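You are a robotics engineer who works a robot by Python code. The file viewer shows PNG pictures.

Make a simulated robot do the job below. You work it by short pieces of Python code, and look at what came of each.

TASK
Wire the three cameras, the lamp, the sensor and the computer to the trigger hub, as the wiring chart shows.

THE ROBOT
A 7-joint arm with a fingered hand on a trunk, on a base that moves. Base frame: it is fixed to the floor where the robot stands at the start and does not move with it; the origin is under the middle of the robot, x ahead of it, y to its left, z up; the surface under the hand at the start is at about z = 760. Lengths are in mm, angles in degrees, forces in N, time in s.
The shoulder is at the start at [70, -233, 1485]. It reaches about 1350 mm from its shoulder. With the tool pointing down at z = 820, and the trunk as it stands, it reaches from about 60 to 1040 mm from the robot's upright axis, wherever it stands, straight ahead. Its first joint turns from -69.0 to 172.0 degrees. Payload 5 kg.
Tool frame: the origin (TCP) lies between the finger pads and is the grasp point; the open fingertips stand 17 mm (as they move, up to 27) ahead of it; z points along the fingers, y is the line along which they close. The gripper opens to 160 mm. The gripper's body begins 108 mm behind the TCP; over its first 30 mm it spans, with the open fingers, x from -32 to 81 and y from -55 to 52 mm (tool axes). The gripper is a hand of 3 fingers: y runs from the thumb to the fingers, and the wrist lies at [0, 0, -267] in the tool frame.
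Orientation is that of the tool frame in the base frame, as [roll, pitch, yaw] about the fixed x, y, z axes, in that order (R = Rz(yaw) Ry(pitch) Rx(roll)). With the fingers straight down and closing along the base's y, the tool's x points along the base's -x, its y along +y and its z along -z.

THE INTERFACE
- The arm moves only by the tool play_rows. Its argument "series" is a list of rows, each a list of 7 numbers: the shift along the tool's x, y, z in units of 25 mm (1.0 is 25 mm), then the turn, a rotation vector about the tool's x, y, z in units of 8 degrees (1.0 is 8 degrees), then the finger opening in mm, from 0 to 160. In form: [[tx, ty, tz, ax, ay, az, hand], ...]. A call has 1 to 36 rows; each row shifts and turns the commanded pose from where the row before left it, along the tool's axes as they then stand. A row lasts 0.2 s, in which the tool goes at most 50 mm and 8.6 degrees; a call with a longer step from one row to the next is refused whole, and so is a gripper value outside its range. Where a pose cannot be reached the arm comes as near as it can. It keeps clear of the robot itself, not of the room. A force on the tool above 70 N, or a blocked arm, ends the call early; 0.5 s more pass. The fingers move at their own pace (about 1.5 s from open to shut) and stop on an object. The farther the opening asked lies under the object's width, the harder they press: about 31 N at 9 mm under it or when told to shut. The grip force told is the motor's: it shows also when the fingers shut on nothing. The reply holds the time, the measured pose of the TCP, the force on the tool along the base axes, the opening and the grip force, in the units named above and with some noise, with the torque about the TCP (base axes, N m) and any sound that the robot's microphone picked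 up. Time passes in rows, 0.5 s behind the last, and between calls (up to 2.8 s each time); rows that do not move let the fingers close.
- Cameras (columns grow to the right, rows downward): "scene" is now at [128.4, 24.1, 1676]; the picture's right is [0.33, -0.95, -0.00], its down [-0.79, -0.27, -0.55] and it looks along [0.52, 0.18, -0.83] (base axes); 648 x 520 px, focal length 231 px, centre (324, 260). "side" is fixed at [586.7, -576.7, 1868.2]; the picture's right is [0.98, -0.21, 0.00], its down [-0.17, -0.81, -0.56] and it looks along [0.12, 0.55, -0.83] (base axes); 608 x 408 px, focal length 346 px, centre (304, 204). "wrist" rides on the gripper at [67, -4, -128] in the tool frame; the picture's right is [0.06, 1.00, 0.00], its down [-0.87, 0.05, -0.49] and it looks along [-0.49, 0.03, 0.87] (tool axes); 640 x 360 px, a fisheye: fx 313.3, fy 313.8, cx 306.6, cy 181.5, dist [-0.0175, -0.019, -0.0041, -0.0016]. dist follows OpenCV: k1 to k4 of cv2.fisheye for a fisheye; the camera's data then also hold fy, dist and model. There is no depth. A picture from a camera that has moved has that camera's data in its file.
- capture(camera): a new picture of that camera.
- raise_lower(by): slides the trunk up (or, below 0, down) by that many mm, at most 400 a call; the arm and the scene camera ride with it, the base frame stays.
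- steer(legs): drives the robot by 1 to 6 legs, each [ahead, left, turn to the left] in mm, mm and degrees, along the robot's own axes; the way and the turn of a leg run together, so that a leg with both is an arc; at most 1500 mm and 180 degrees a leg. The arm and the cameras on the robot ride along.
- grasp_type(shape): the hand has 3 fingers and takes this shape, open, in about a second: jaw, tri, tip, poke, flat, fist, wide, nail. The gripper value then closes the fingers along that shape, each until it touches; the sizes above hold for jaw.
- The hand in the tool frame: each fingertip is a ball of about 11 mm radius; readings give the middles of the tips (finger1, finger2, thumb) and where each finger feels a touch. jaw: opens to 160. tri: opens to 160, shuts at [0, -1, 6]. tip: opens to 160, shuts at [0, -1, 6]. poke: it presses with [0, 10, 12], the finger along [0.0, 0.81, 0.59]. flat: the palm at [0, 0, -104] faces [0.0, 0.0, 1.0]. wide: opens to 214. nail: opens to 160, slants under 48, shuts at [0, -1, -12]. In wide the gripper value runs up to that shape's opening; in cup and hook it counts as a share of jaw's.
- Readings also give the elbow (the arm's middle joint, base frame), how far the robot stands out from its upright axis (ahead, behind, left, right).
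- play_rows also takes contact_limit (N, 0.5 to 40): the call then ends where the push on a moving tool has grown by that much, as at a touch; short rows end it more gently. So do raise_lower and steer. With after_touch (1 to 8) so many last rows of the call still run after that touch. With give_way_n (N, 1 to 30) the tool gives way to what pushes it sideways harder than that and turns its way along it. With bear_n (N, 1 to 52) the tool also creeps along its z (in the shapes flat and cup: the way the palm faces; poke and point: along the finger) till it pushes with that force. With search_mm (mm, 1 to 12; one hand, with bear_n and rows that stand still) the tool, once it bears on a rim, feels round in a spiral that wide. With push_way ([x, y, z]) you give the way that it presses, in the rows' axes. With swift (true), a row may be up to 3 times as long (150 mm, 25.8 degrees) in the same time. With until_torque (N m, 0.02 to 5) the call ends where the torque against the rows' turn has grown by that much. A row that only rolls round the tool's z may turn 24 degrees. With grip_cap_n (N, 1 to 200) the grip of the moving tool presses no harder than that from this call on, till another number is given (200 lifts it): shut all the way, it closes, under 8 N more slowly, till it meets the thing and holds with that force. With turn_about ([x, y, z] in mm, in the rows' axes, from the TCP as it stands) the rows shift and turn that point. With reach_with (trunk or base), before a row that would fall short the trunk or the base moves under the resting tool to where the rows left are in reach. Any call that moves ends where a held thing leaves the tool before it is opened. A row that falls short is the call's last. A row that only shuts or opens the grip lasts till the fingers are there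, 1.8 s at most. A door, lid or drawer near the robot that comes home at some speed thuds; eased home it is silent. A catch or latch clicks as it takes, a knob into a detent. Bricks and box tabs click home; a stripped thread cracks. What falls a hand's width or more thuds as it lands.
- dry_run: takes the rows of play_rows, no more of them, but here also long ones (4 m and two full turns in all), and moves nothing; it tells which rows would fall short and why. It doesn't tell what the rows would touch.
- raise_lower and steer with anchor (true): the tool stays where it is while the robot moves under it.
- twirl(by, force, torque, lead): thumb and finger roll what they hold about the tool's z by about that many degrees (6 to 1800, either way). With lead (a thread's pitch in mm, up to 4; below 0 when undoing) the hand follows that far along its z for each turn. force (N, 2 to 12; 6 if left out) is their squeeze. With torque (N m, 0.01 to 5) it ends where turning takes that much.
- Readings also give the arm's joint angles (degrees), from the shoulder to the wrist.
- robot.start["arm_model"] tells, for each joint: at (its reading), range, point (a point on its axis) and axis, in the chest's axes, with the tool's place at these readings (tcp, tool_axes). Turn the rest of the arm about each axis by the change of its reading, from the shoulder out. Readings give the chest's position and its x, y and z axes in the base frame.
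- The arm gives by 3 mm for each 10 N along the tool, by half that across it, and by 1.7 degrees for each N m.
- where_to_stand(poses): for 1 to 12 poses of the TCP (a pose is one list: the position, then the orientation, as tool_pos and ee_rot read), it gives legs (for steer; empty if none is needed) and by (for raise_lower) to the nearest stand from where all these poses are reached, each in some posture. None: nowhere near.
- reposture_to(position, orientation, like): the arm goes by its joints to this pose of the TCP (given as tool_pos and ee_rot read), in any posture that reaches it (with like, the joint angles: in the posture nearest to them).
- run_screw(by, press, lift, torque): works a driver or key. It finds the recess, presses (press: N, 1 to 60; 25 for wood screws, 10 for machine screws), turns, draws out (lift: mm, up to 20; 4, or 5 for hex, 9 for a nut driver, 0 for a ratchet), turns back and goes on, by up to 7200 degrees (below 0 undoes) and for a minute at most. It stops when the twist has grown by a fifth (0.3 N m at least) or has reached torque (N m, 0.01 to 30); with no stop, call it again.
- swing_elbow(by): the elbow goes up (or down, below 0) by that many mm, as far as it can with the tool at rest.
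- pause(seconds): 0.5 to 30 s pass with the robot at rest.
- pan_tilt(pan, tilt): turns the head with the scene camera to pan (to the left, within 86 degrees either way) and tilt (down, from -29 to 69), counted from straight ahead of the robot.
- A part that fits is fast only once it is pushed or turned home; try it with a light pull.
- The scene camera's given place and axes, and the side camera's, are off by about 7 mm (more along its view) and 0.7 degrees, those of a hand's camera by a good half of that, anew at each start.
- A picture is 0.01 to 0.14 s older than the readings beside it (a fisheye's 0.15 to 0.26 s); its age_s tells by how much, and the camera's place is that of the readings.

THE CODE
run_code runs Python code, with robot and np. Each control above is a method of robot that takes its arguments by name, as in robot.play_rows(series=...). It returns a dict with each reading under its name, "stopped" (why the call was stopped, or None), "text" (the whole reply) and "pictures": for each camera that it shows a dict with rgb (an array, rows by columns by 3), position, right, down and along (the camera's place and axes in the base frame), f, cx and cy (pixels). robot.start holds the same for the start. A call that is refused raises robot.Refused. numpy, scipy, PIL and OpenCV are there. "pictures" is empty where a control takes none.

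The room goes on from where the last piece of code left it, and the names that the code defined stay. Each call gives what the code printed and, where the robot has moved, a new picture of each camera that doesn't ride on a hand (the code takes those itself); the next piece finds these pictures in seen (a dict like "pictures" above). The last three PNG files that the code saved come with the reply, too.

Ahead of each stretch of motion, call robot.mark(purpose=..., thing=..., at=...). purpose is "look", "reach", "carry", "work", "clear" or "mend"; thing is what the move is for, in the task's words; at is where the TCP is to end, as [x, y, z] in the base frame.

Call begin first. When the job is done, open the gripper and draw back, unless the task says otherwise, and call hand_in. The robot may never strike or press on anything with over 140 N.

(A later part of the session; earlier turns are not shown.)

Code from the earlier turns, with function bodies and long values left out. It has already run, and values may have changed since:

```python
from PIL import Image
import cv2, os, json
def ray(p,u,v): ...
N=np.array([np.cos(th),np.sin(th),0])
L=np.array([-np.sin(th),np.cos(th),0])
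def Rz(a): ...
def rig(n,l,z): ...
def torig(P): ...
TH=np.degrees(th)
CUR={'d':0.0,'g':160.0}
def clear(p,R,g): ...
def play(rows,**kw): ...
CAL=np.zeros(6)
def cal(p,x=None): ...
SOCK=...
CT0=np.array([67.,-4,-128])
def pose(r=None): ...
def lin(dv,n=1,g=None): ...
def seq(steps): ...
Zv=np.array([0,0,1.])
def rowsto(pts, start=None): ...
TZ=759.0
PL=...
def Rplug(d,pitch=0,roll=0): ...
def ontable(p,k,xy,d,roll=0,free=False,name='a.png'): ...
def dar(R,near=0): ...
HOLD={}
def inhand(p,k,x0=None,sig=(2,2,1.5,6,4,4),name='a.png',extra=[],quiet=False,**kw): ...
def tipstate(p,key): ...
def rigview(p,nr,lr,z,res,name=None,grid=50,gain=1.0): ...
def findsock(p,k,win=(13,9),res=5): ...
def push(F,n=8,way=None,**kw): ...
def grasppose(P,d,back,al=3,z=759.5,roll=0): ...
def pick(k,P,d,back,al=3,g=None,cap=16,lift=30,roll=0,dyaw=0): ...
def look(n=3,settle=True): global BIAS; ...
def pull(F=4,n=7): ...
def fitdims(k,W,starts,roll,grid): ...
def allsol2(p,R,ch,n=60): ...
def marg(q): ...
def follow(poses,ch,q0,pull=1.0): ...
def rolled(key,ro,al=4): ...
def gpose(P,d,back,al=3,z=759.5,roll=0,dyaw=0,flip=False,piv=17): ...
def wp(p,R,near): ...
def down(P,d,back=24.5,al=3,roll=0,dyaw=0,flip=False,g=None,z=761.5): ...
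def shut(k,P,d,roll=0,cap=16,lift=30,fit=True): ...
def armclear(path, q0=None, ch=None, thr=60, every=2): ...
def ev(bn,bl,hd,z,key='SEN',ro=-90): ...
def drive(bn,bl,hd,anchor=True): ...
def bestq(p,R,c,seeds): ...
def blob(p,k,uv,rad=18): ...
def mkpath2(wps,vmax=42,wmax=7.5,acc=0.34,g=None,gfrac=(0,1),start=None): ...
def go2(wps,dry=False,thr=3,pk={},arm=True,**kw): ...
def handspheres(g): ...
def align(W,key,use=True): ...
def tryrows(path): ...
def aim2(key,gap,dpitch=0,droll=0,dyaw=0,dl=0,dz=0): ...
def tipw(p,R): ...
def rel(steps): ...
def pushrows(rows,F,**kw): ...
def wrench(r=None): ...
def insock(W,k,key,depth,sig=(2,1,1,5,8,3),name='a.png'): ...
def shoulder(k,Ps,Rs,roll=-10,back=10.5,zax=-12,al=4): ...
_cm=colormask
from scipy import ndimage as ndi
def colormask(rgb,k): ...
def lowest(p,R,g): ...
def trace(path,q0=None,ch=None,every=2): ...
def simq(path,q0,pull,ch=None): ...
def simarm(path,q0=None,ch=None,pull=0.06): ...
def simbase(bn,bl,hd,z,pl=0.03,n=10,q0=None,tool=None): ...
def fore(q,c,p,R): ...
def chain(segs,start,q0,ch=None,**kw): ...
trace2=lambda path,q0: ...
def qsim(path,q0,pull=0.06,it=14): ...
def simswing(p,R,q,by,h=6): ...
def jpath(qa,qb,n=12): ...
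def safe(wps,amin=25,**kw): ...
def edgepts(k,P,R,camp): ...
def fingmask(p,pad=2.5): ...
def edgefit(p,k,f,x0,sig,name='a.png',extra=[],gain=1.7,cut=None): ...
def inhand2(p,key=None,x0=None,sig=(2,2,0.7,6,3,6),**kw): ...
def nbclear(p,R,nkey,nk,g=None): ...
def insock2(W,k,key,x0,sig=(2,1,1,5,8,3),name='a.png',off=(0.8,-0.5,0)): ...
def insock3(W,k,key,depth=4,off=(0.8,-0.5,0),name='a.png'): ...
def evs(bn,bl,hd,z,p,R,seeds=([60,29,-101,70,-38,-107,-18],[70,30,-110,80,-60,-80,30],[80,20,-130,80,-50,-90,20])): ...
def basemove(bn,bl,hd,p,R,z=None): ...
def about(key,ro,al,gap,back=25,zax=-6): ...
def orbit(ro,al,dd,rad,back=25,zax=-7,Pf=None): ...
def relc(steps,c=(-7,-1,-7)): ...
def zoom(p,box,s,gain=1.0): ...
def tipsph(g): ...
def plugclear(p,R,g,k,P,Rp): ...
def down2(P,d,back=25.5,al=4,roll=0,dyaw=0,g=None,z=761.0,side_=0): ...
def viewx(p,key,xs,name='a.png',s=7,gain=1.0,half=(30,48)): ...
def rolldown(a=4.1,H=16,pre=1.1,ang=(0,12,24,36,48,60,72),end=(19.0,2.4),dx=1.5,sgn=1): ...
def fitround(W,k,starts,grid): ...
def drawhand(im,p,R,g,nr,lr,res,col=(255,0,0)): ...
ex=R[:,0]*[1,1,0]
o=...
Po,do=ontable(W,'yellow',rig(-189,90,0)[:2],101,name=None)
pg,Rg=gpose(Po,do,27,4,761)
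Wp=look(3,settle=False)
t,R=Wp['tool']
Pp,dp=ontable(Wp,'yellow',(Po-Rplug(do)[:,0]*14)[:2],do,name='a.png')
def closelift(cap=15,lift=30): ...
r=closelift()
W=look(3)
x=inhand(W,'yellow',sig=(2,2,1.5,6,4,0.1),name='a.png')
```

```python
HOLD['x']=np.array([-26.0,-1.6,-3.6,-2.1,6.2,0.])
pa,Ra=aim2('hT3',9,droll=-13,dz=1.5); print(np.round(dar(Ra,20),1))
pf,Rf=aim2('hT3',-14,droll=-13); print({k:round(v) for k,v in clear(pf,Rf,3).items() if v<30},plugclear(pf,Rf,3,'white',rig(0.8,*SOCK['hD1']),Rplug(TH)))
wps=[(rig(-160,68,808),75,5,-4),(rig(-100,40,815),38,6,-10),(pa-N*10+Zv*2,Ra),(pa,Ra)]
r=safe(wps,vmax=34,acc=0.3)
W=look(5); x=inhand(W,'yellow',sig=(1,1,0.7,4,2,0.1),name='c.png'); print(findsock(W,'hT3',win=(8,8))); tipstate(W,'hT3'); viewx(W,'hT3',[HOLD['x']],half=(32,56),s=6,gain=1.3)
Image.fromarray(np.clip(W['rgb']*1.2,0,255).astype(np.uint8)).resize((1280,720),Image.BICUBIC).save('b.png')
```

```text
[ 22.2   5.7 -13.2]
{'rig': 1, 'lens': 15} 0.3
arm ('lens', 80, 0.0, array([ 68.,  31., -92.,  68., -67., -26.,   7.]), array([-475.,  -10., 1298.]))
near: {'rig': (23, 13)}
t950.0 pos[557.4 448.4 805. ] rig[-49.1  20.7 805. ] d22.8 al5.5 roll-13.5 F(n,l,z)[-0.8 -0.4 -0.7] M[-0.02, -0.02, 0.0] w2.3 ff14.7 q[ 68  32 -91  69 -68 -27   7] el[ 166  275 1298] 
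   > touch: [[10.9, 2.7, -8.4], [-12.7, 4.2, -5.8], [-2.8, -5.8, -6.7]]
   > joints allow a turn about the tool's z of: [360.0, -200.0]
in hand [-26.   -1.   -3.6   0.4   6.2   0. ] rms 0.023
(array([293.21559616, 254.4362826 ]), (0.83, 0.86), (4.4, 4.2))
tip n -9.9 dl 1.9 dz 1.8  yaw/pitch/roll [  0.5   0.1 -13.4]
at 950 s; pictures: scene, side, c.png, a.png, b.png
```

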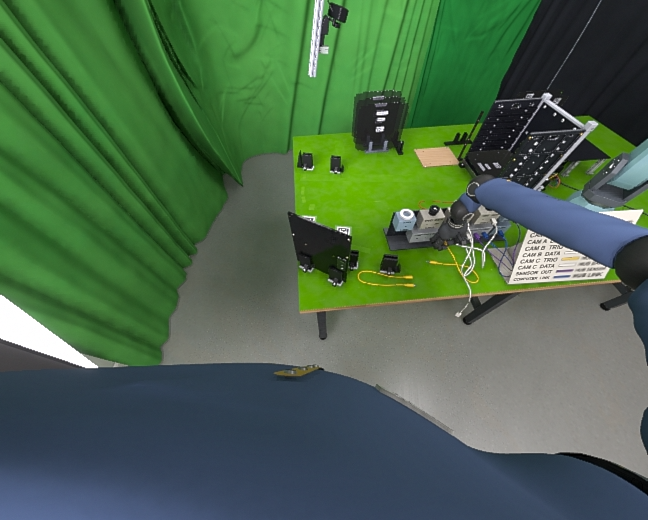

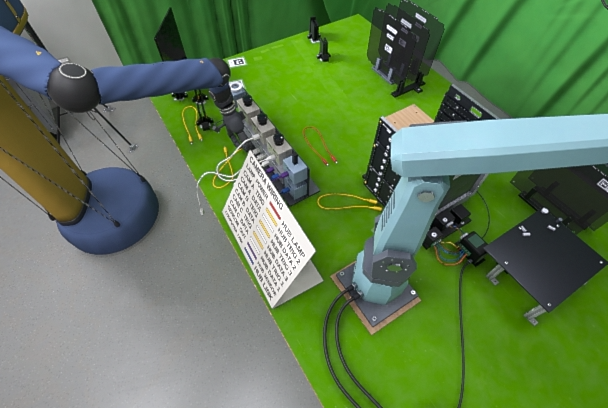

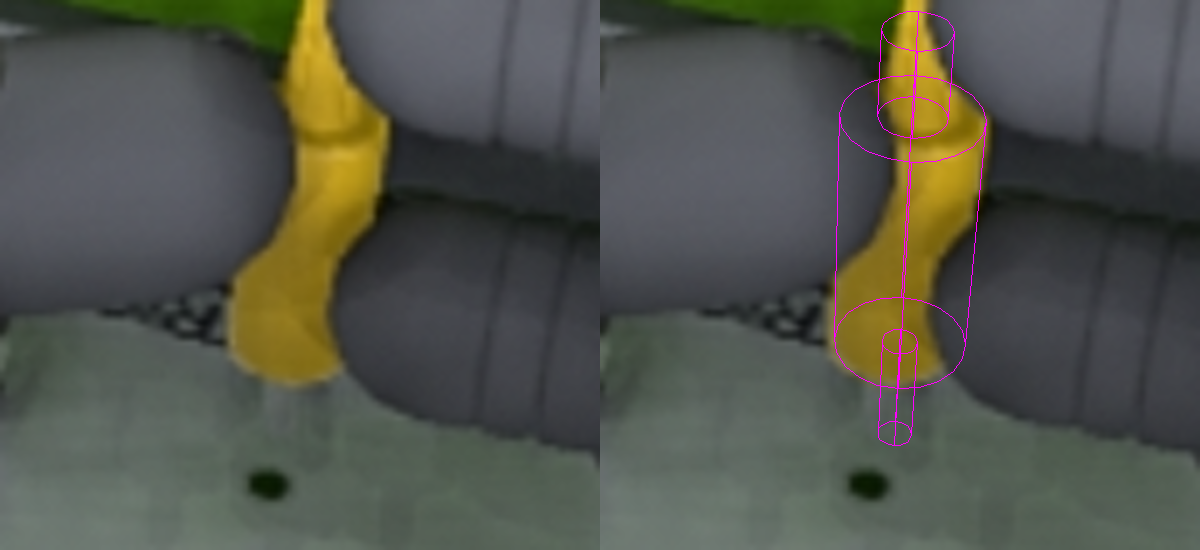

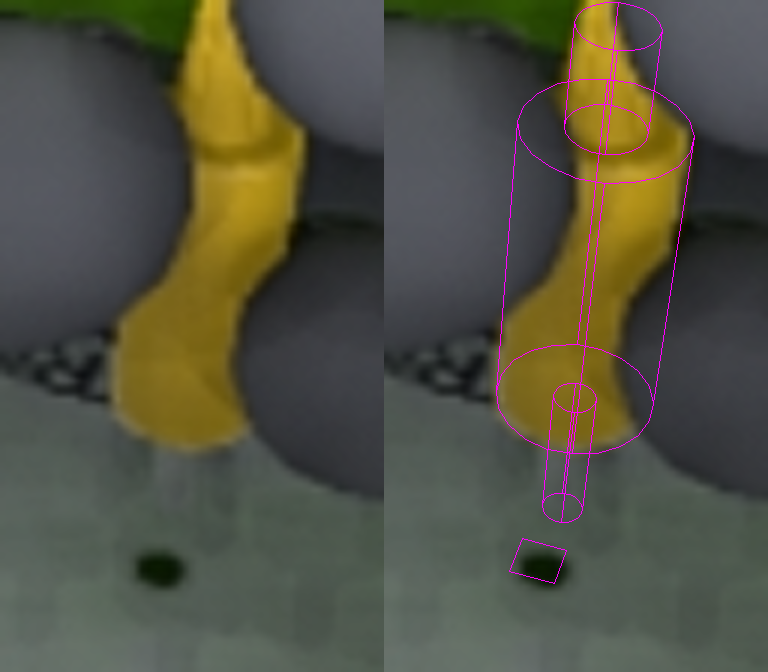

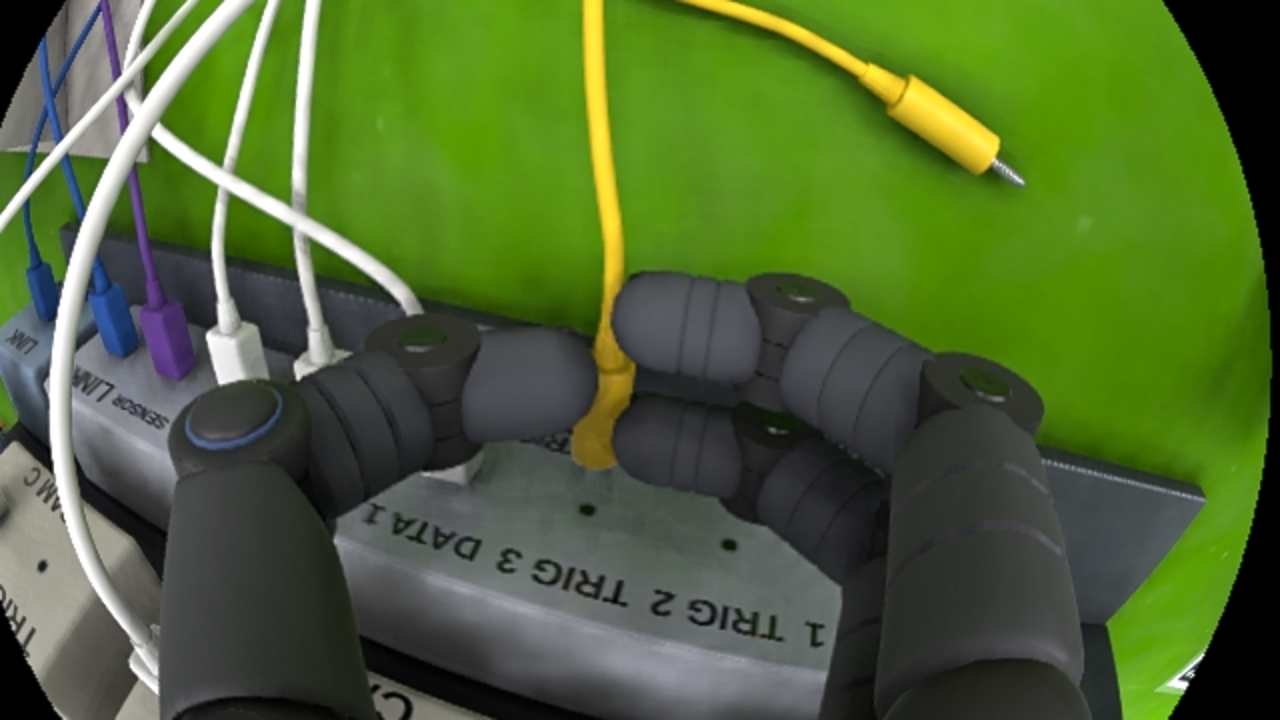

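```python
HOLD['x']=np.array([-26.0,-1.7,-3.6,-1.2,6.2,0.])
def rayin(W,key,droll,dyaw=0.5,dpitch=0,nface=0.8,up=0.6,pre=3.5,uv=None):
    q=cal(W); uv=findsock(W,key,win=(8,8))[0] if uv is None else uv; u=ray(q,*uv); u=u/np.linalg.norm(u)
    c=torig(q['position']); S=q['position']+u*(nface-c[0])/(u@N)+Zv*up; l,z=SOCK[key]; Sr=torig(S); print('socket',(Sr-[0,l,z]).round(2))
    pa,Ra=aim2(key,-nface,droll=droll,dyaw=dyaw,dpitch=dpitch,dl=Sr[1]-l,dz=Sr[2]-z)
    u=S-(pa+Ra@(CT0+CAL[:3])); u/=np.linalg.norm(u); t,Rt=W['tool']; p,R=pose()
    r=play(rowsto([(pa-u*pre-N*1.5,Ra,None,2),(pa-u*pre,Ra,None,1)],start=(t,R)))
    return play(lin(u*(pre+4),2),contact_limit=1.5)
robot.mark(purpose='work',thing='yellow plug into hub TRIG 3',at=[float(v) for v in rig(-25,20,806)])
r=rayin(W,'hT3',-15.5)
W=look(4); tipstate(W,'hT3'); wrench(); viewx(W,'hT3',[HOLD['x']],half=(32,56),s=6,gain=1.6)
```

```text
socket [0.8  0.7  0.78]
t951.4 pos[565.4 450.2 805. ] rig[-40.9  19.7 805. ] d21.6 al5.8 roll-15.5 F(n,l,z)[ 0.3  0.1 -0.8] M[-0.01, -0.01, 0.0] w2.3 ff15.8 q[ 69  31 -92  68 -67 -28   9] el[ 172  287 1300] 
   > touch: [[10.4, 3.2, -8.2], [-12.9, 3.6, -6.2], [-2.4, -5.8, -6.7]]
   > joints allow a turn about the tool's z of: [360.0, -200.0]
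t952.5 pos[567.9 450.4 803.6] rig[-38.5  19.  803.6] d21.7 al5.9 roll-15.6 F(n,l,z)[-0.2 -0.  -0.1] M[0.01, 0.01, 0.01] w1.7 ff15.0 q[ 69  30 -92  68 -67 -28   8] el[ 172  290 1298] STOP:stopped in row 2: the force on the tool changed by as much as was asked; the commanded pose now lies on the row's line, as far along as the tool got
   > touch: [[10.4, 2.2, -7.7], [-13.8, 4.8, -5.7], [-2.8, -6.1, -5.6]]
   > joints allow a turn about the tool's z of: [360.0, -200.0]
   > stopped in row 2: the force on the tool changed by as much as was asked; the commanded pose now lies on the row's line, as far along as the tool got
tip n 1.4 dl -1.7 dz -0.9  yaw/pitch/roll [  0.2  -0.  -15.5]
F nlz [-0.4  0.2 -0.7] M nlz [-0.06  0.02  0.  ]
at 953 s; pictures: scene, side, a.png
```

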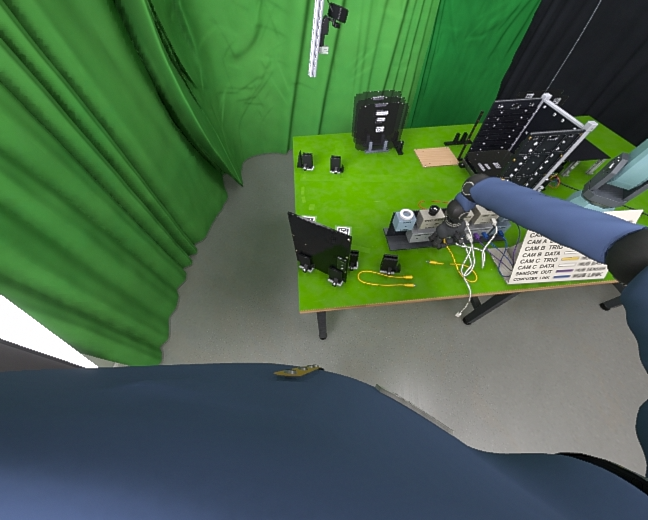

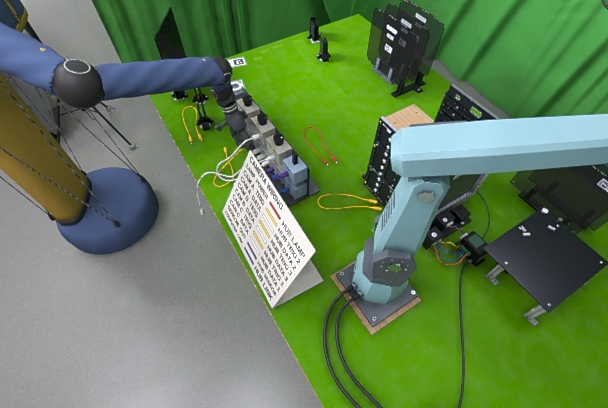

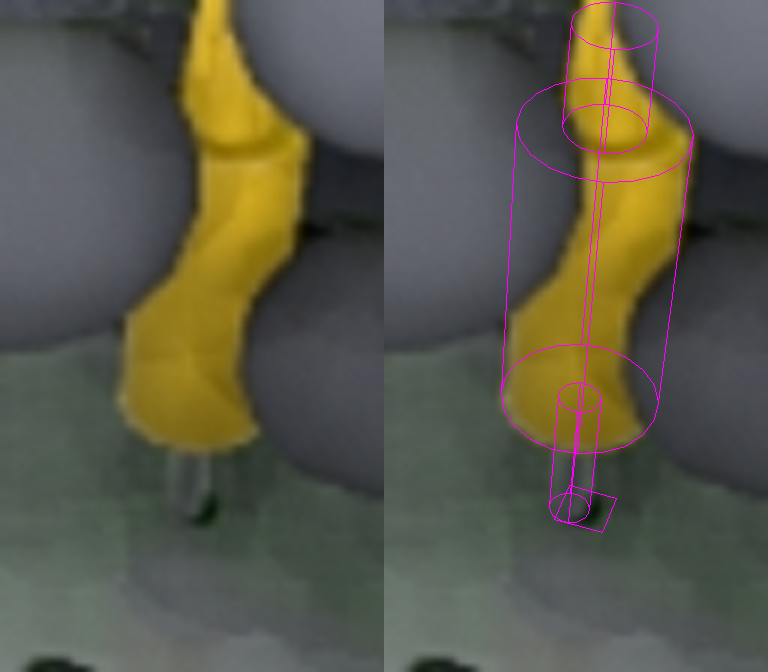

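```python
r=pushrows(seq([(L*0.7+Zv*0.4,1,None),(0*Zv,7,None)]),6); wrench()
W=look(3); tipstate(W,'hT3'); wrench(); viewx(W,'hT3',[HOLD['x']],half=(32,56),s=6,gain=1.6)
```

```text
t955.2 pos[571.1 452.  802. ] rig[-35.   19.4 802. ] d21.6 al5.8 roll-15.4 F(n,l,z)[-4.6  0.2 -0.8] M[0.0, 0.03, -0.01] w1.7 ff14.8 q[ 69  30 -92  67 -67 -28   8] el[ 174  289 1300] 
   > mean force: [-3.1, -0.3, -1.43]
   > touch: [[11.1, 1.9, -8.0], [-15.8, 3.7, -6.7], [-3.6, -6.4, -6.4]]
   > joints allow a turn about the tool's z of: [360.0, -200.0]
F nlz [-3.   0.8 -1.4] M nlz [ 0.01  0.03 -0.01]
tip n 4.2 dl 0.5 dz -0.1  yaw/pitch/roll [  0.3  -0.1 -15.5]
F nlz [-4.5 -0.  -0.5] M nlz [-0.01 -0.03  0.02]
at 956 s; pictures: scene, side, a.png
```

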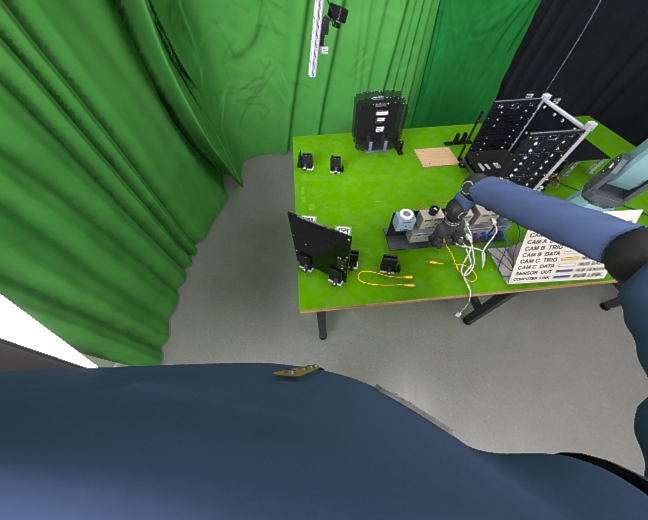

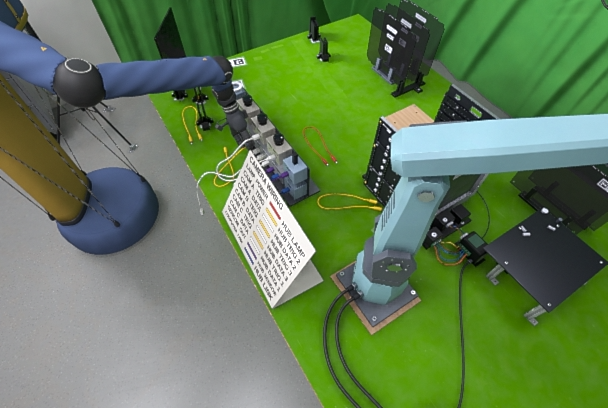

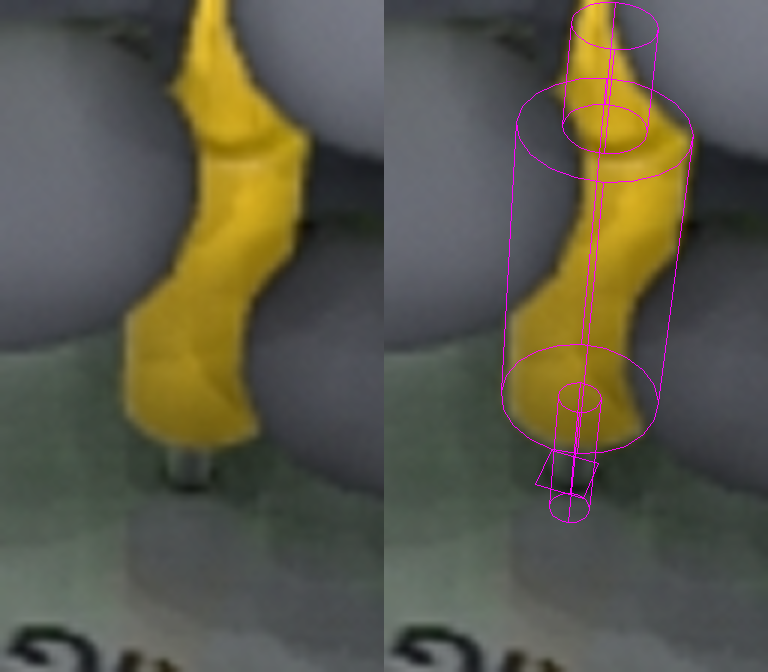

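```python
r=pushrows(seq([(-Zv*0.3,1,None),(0*Zv,10,None)]),14,grip_cap_n=18); wrench()
W=look(3,settle=False); tipstate(W,'hT3'); viewx(W,'hT3',[HOLD['x']],half=(32,56),s=6,gain=1.6)
```

```text
t958.1 pos[575.9 452.6 803.1] rig[-30.2  18.3 803.1] d21.6 al5.8 roll-15.4 F(n,l,z)[-14.9   0.8   1.9] M[0.02, -0.08, 0.02] w1.0 ff18.1 q[ 69  29 -92  66 -67 -28   8] el[ 175  295 1299] 
   > mean force: [-10.91, -3.25, 0.91]
   > touch: [[10.9, 2.8, -6.9], [-15.1, 5.1, -6.4], [-3.3, -5.8, -5.7]]
   > joints allow a turn about the tool's z of: [360.0, -200.0]
F nlz [-11.4   0.7   0.9] M nlz [-0.01 -0.08  0.02]
tip n 8.7 dl -0.6 dz 0.2  yaw/pitch/roll [  0.2  -0.  -15.6]
at 958 s; pictures: scene, side, a.png
```

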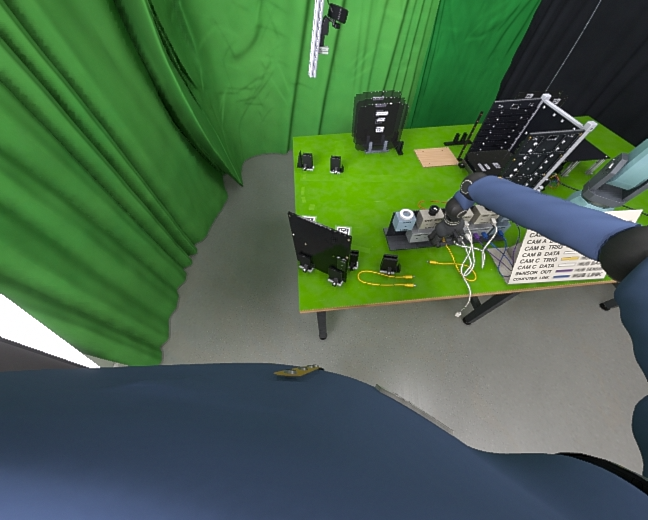

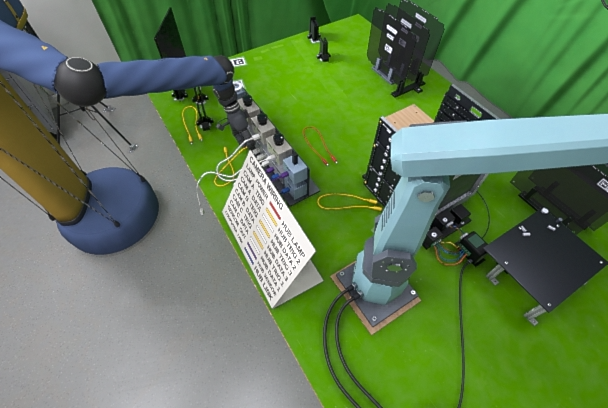

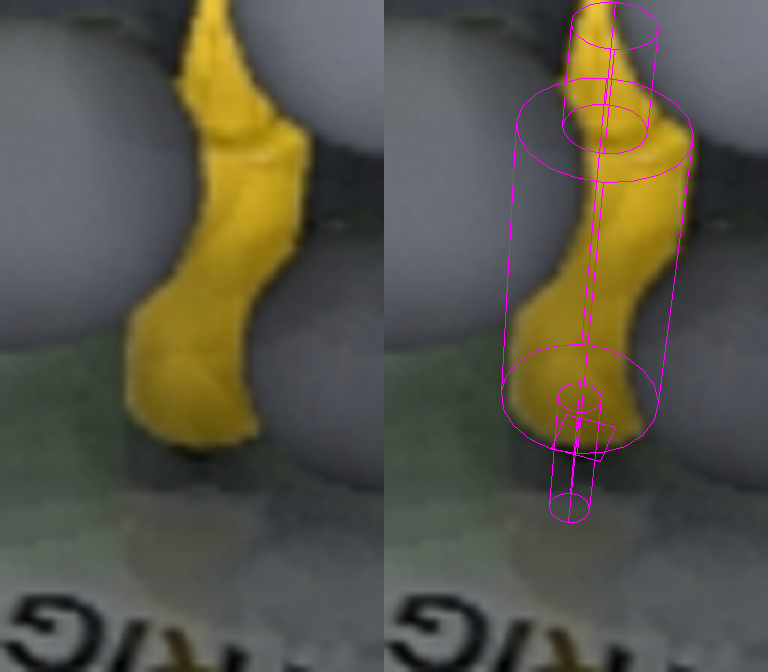

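```python
r=pushrows(seq([(Zv*0.9+L*0.4,2,None),(0*Zv,8,None)]),20,grip_cap_n=22); wrench()
W=look(3,settle=False); tipstate(W,'hT3'); viewx(W,'hT3',[HOLD['x']],half=(32,56),s=6,gain=1.6)
```

```text
t960.3 pos[580.7 456.5 805.1] rig[-24.4  20.4 805.1] d21.7 al5.6 roll-15.6 F(n,l,z)[-19.7   2.9   0.5] M[0.01, -0.05, 0.05] w0.2 ff21.8 q[ 69  28 -92  65 -67 -28   7] el[ 181  300 1302] 
   > mean force: [-15.35, -3.8, 0.35]
   > touch: [[11.9, 2.2, -7.5], [-17.0, 5.2, -5.2], [-2.9, -4.5, -5.7]]
   > joints allow a turn about the tool's z of: [360.0, -200.0]
   > heard: snap
F nlz [-15.7   1.7   0.4] M nlz [-0.01 -0.05  0.05]
tip n 15.2 dl -0.8 dz 0.9  yaw/pitch/roll [  0.3   0.1 -15.5]
at 960 s; pictures: scene, side, a.png
```

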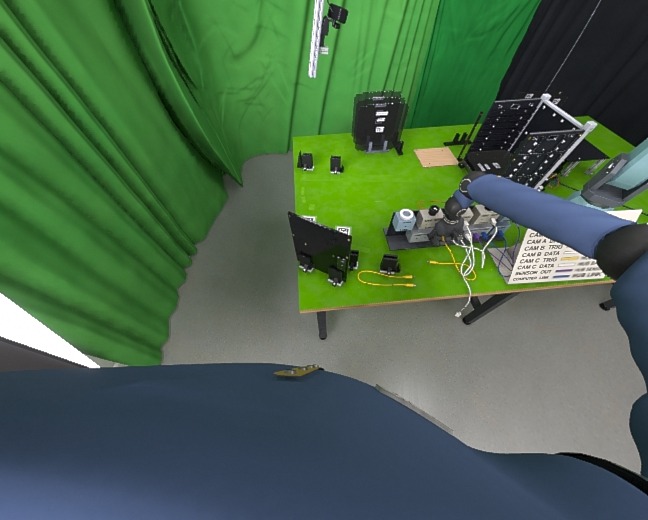

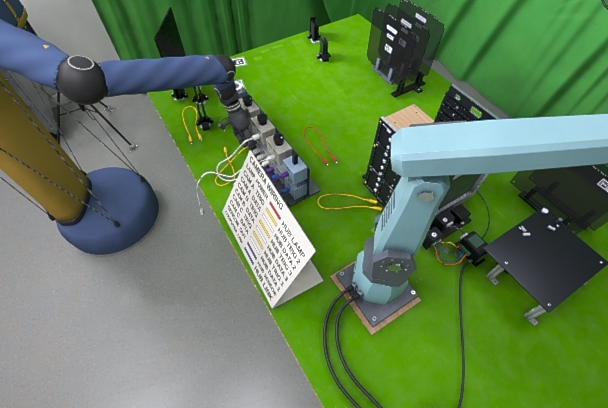

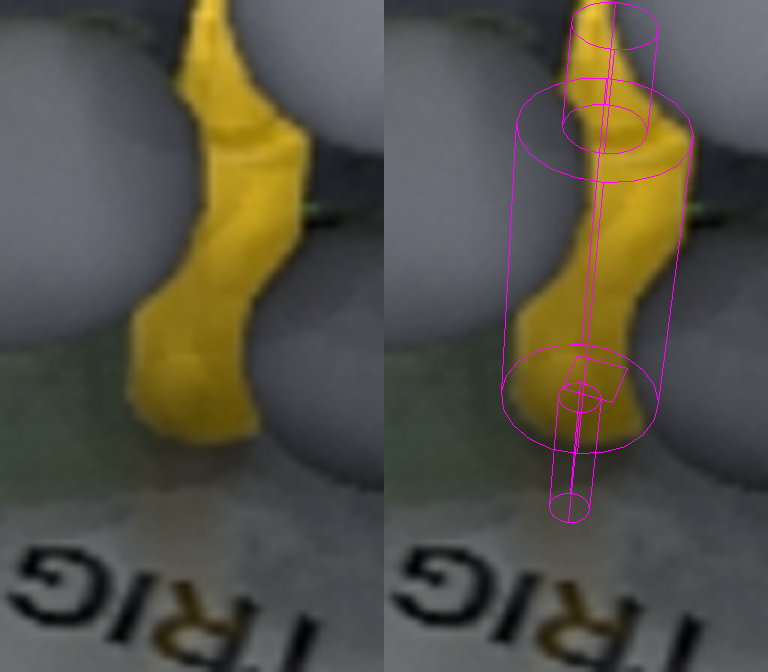

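```python
r=pull(3.2,8); wrench()
W=look(4,settle=False); T=tipstate(W,'hT3'); viewx(W,'hT3',[HOLD['x']],half=(32,56),s=6,gain=1.6,name='c.png')
nr,lr=(-200,0),(-50,220); rigview(cal(W),nr,lr,TZ+6,4,'b.png',gain=1.2)
Po,do=ontable(W,'yellow',rig(-105,95,0)[:2],92,name='a.png'); print(torig(Po),do)
```

```text
t962.1 pos[578.6 454.6 804. ] rig[-27.   19.3 804. ] d21.5 al5.7 roll-15.5 F(n,l,z)[ 4.1 -0.2 -1.8] M[-0.08, 0.12, -0.03] w0.0 ff21.2 q[ 69  29 -92  66 -67 -28   8] el[ 179  294 1299] 
   > mean force: [2.66, 0.42, -1.5]
   > touch: [[11.1, 2.3, -5.9], [-15.7, 4.1, -4.2], [-2.6, -5.9, -5.7]]
   > joints allow a turn about the tool's z of: [360.0, -200.0]
F nlz [ 2.6 -0.5 -1.5] M nlz [-0.03  0.14 -0.03]
tip n 12.9 dl 1.1 dz 2.9  yaw/pitch/roll [  0.3  -0.  -15.5]
yellow mid [476.1 491.8  94.2] front [475.1 505.5 765.5] rms 0.124
[-106.80549137  102.54158902  765.5       ] 94.1859245076683
at 962 s; pictures: scene, side, c.png, b.png, a.png
```

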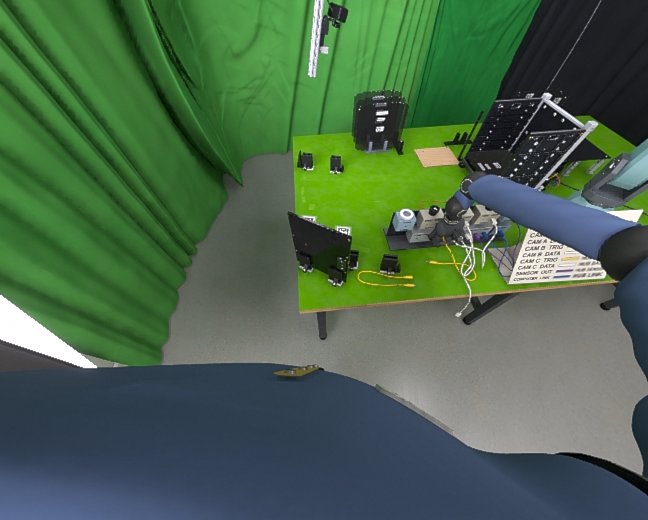

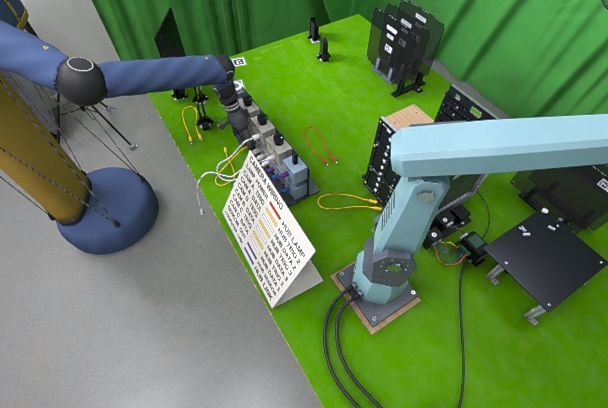

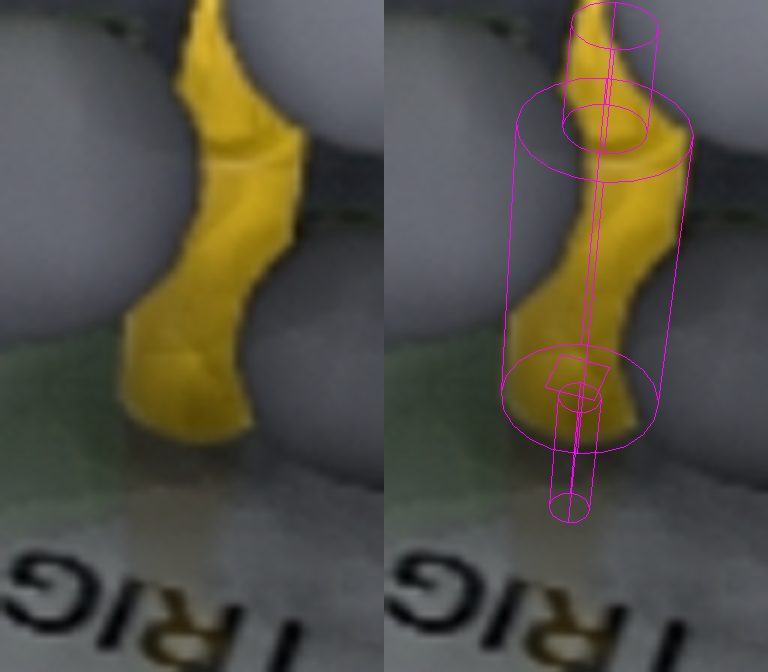

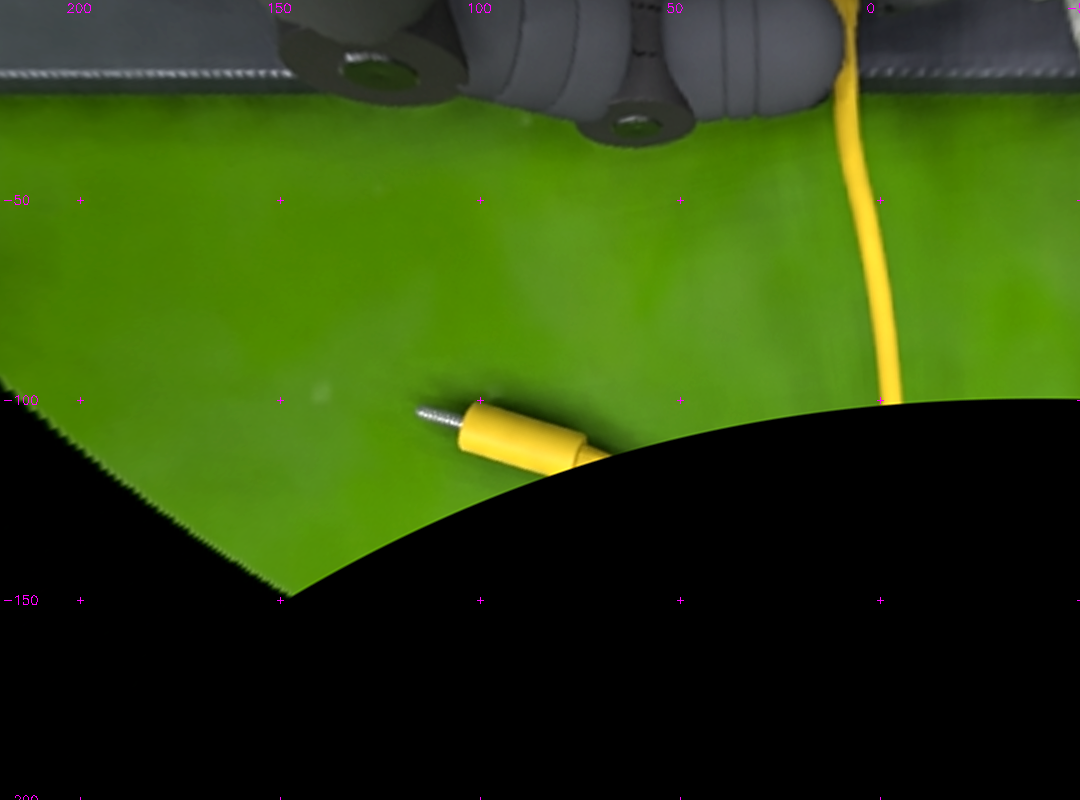

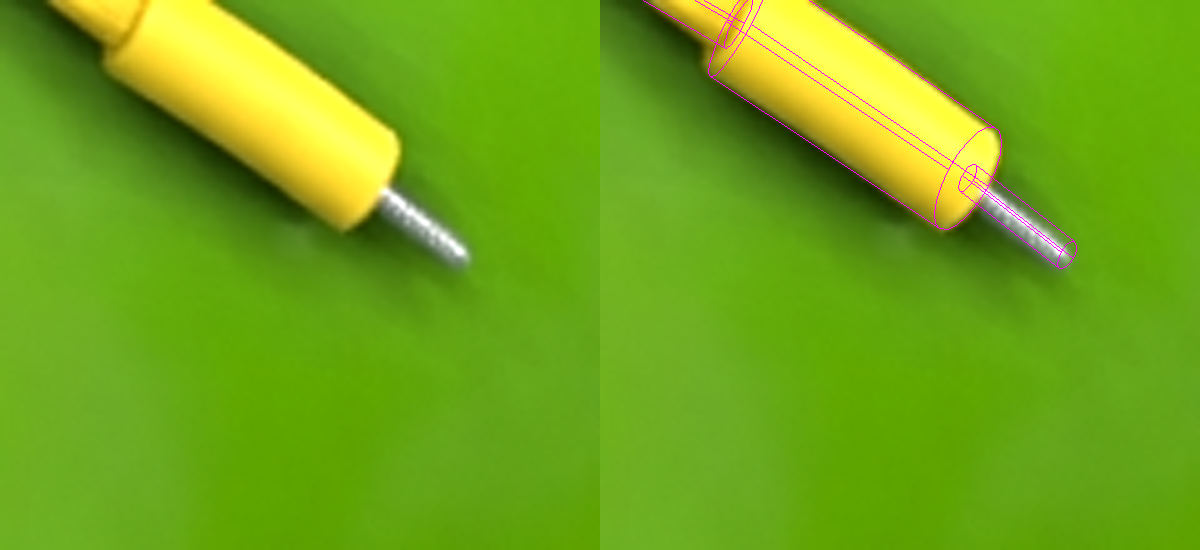

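```python
def leave(g=21,back=5,up=7):
    p,R=pose(); return play(rowsto([(p,R,g,1),(p-N*back-R[:,2]*up,R,g,1)]))
pg,Rg=gpose(Po,do,26.8,4,761)
robot.mark(purpose='reach',thing='free end of the camera B trigger cable',at=[float(v) for v in pg])
r=leave()
wps=[(rig(-45,28,830),26,6,-13),(rig(-90,62,826),65,5,-5),(pg+Zv*36,Rg)]
r=safe(wps,amin=20,g=21,thr=-3)
W=look(3); Po,do=ontable(W,'yellow',(Po-Rplug(do)[:,0]*14)[:2],do,name='a.png'); print(torig(Po),do)
Image.fromarray(np.clip(W['rgb']*1.2,0,255).astype(np.uint8)).resize((1280,720),Image.BICUBIC).save('b.png')
```

```text
t964.6 pos[572.9 455.8 812.6] rig[-31.9  22.4 812.6] d21.6 al6.0 roll-15.6 F(n,l,z)[-0.5  0.3 -0.6] M[-0.04, 0.03, -0.02] w20.0 ff0.1 q[ 69  30 -92  68 -68 -29   9] el[ 176  290 1305] 
   > joints allow a turn about the tool's z of: [360.0, -200.0]
arm ('lens', 89, 0.0, array([  73.,   35., -102.,   74.,  -64.,   -4.,  -60.]), array([-498.,  -38., 1334.]))
near: {'rig': (16, 0)}
t967.4 pos[475.6 478.1 797.6] rig[-115.7   76.7  797.6] d94.1 al4.3 roll-0.2 F(n,l,z)[ 0.6 -0.3  0.5] M[-0.03, 0.02, -0.01] w20.0 ff0.1 q[  72   36 -100   76  -64   -5  -60] el[ 149  235 1336] 
   > joints allow a turn about the tool's z of: [240.0, -130.0]
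yellow mid [475.8 492.5  93.5] front [475.  506.1 765.5] rms 0.098
[-106.70147483  103.20167829  765.5       ] 93.47130145987553
at 968 s; pictures: scene, side, a.png, b.png
```

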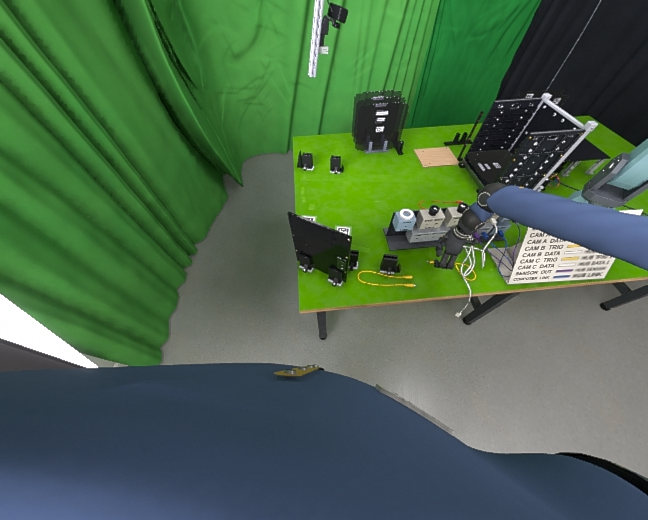

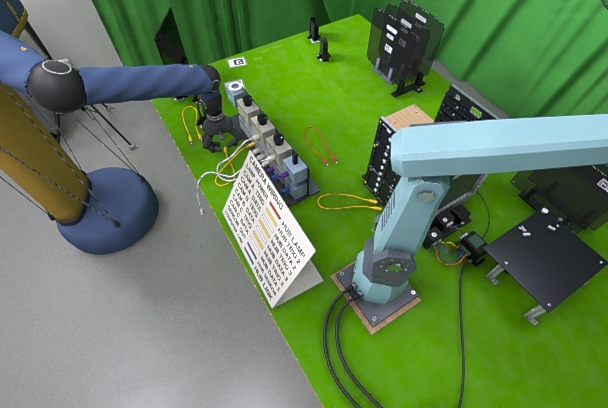

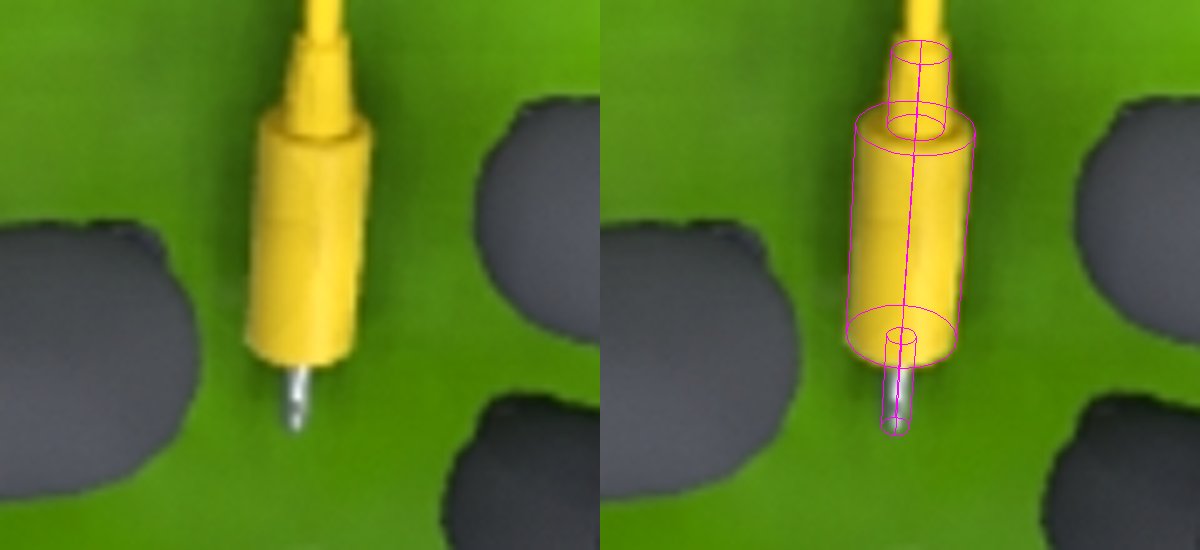

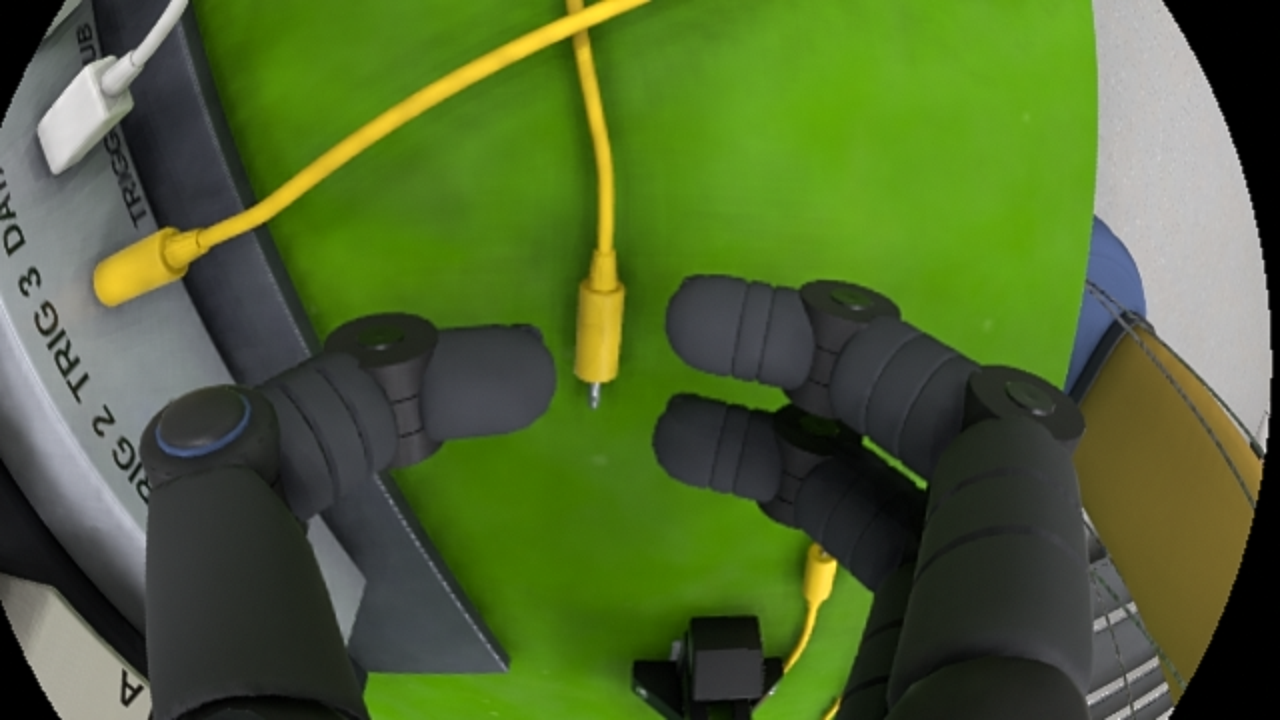

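```python
_colormask0=colormask
def colormask(rgb,k):
    if k not in('yellow','red'): return _colormask0(rgb,k)
    r,g,b=[rgb[...,i].astype(float) for i in range(3)]; s=r-0.55*g-0.45*b; hard=(s>0.2*np.maximum(r,g)+6)
    inner=cv2.erode(hard.astype(np.uint8),cv2.getStructuringElement(cv2.MORPH_ELLIPSE,(5,5)))>0
    dist,(iy,ix)=ndi.distance_transform_edt(~inner,return_indices=True); m=np.where(inner,1,np.clip(s/np.maximum(s[iy,ix],10),0,1)); m[dist>6]=0
    return m,VIS['m'] if VIS.get('m') is not None else _cm(rgb,k)[1]
VIS={}
def visfrom(p):
    # finger pixels: dark grey blobs, from a picture over the green table
    rgb=p['rgb']; r,g,b=[rgb[...,i].astype(float) for i in range(3)]; mx=rgb.max(2); fing=(mx<125)&(b>0.72*g)
    fing=cv2.morphologyEx(fing.astype(np.uint8),cv2.MORPH_OPEN,np.ones((7,7))); return 1-cv2.dilate(fing,np.ones((5,5))).astype(float)
def pickround(P,d,k,back=26.8,g=21,cap=15,**kw):
    pg,Rg=gpose(P,d,back,4,761,**kw); p,R=pose()
    r=play(rowsto([(pg+Zv*14,Rg,g,2)])); r=play(rowsto([(pg-Zv*3,Rg,g,3)]),contact_limit=2.5)
    Wp=look(3,settle=False); t,R=Wp['tool']; VIS['m']=None
    Pp,dp=ontable(Wp,k,(P-Rplug(d)[:,0]*PL[k]['L']/2)[:2],d,name='c.png'); xt=R.T@(Pp-t); print('in tool',xt.round(1),round(dp-CUR['d'],1),t[2].round(1),r.get('touch')); return xt,t[2]
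def liftround(k,xt,cap=15):
    r=closelift(cap); HOLD.update(k=k,x=np.array([xt[0],-1.4,-3.8,-1,5.5,0]))
    W=look(4); VIS['m']=visfrom(W); x=inhand(W,k,sig=(2,2,0.7,6,2,0.1),name='a.png'); HOLD['x']=x; return W
PL['yellow'].update(L=27.8,tl=13.2)
xt,zt=pickround(Po,do,'yellow')
if zt<761.5 and -28.5<xt[0]<-25.3:
    robot.mark(purpose='carry',thing='yellow plug for camera B TRIG',at=[float(v) for v in rig(-26,2,901)])
    W=liftround('yellow',xt)
```

```text
t968.7 pos[474.  481.4 773.6] rig[-116.1   80.3  773.6] d93.5 al3.8 roll0.4 F(n,l,z)[-0.6  0.6 -0.5] M[0.02, -0.05, -0.01] w20.0 ff0.0 q[  71   35 -101   73  -63   -6  -60] el[ 150  249 1322] 
   > joints allow a turn about the tool's z of: [240.0, -130.0]
t969.8 pos[475.4 479.1 757.9] rig[-115.5   77.6  757.9] d93.5 al3.9 roll-0.2 F(n,l,z)[-1.1  1.1  1.4] M[-0.04, 0.02, 0.01] w20.4 ff0.1 q[  70   35 -101   72  -62   -6  -61] el[ 153  251 1311] 
   > touch: [[20.4, 14.2, -2.4], -, -]
   > joints allow a turn about the tool's z of: [250.0, -130.0]
yellow mid [475.8 492.4  93.3] front [475.  506.3 765.5] rms 0.11
in tool [-29.1   0.7  -3.3] -0.2 760.1 [[20.4, 14.2, -2.4], None, None]
at 970 s; pictures: scene, side, c.png
```

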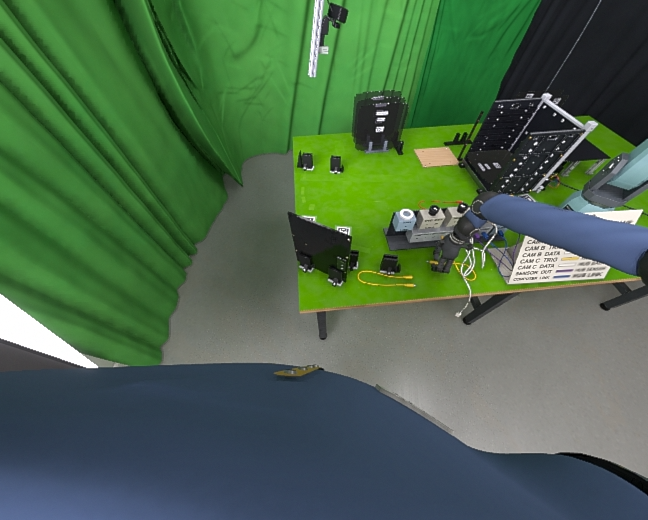

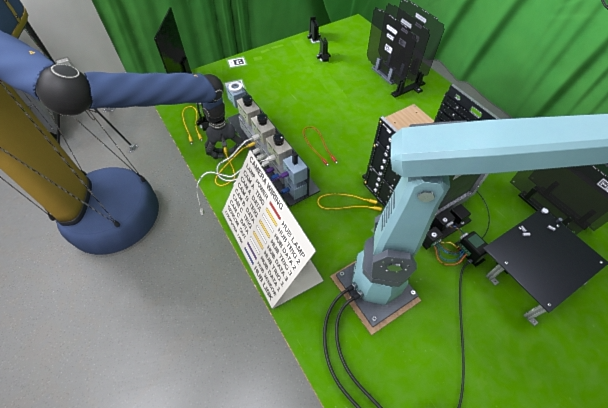

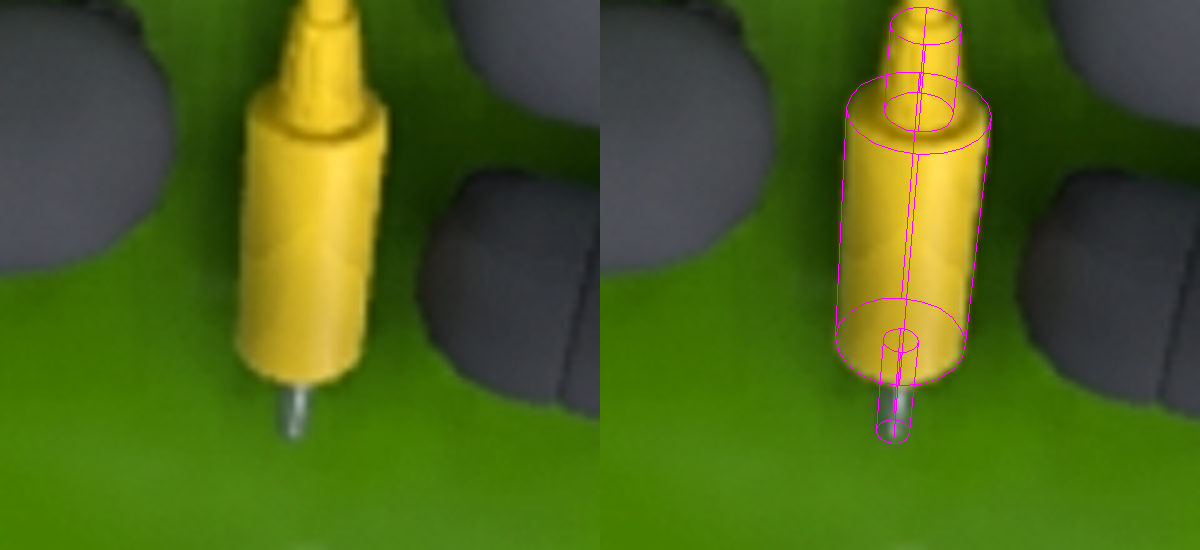

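```python
def nudge(xt,back=27.0,g=None):
    p,R=pose(); dv=(R[:,0]*(xt[0]+back)+R[:,1]*(xt[1]+1.0))*[1,1,0]
    if np.linalg.norm(dv)>1.2: play(lin(dv,1,g))
    return np.array([-back,-1,xt[2]])
xt=nudge(xt,27.2,17)
robot.mark(purpose='carry',thing='yellow plug for camera B TRIG',at=[float(v) for v in rig(-26,2,901)])
W=liftround('yellow',xt)
```

```text
t970.5 pos[476.  479.4 760. ] rig[-114.9   77.7  760. ] d93.5 al3.9 roll-0.2 F(n,l,z)[ 0.1 -0.   0.2] M[-0.04, -0.02, -0.02] w15.0 ff0.1 q[  70   35 -101   72  -62   -6  -61] el[ 150  252 1315] 
   > joints allow a turn about the tool's z of: [250.0, -130.0]
t971.9 pos[476.4 478.5 760.8] rig[-114.8   76.7  760.8] d93.5 al3.9 roll-0.2 F(n,l,z)[-0.7 -0.4  1.6] M[-0.01, 0.05, -0.04] w5.1 ff5.5 q[  70   35 -101   72  -62   -6  -61] el[ 150  252 1315] 
   > touch: [[14.2, 4.6, -3.9], [-15.5, 5.1, -8.0], [-1.1, -6.9, -9.6]]
   > joints allow a turn about the tool's z of: [250.0, -130.0]
t973.2 pos[476.2 478.5 789.3] rig[-115.    76.8  789.3] d93.5 al3.9 roll-0.3 F(n,l,z)[ 0.4  0.2 -0.6] M[0.01, -0.01, -0.03] w4.1 ff5.6 q[  72   36 -100   75  -64   -6  -59] el[ 150  239 1328] 
   > touch: [[11.3, 1.3, -9.3], [-15.9, 6.0, -8.0], [-0.4, -5.9, -9.3]]
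   > joints allow a turn about the tool's z of: [240.0, -130.0]
[[14.8, 8.5, -12.1], [-14.9, 13.9, -12.1], [-0.5, -15.5, -13.1]]
in hand [-27.2   1.   -3.    4.8   5.    0. ] rms 0.097
at 974 s; pictures: scene, side, a.png
```

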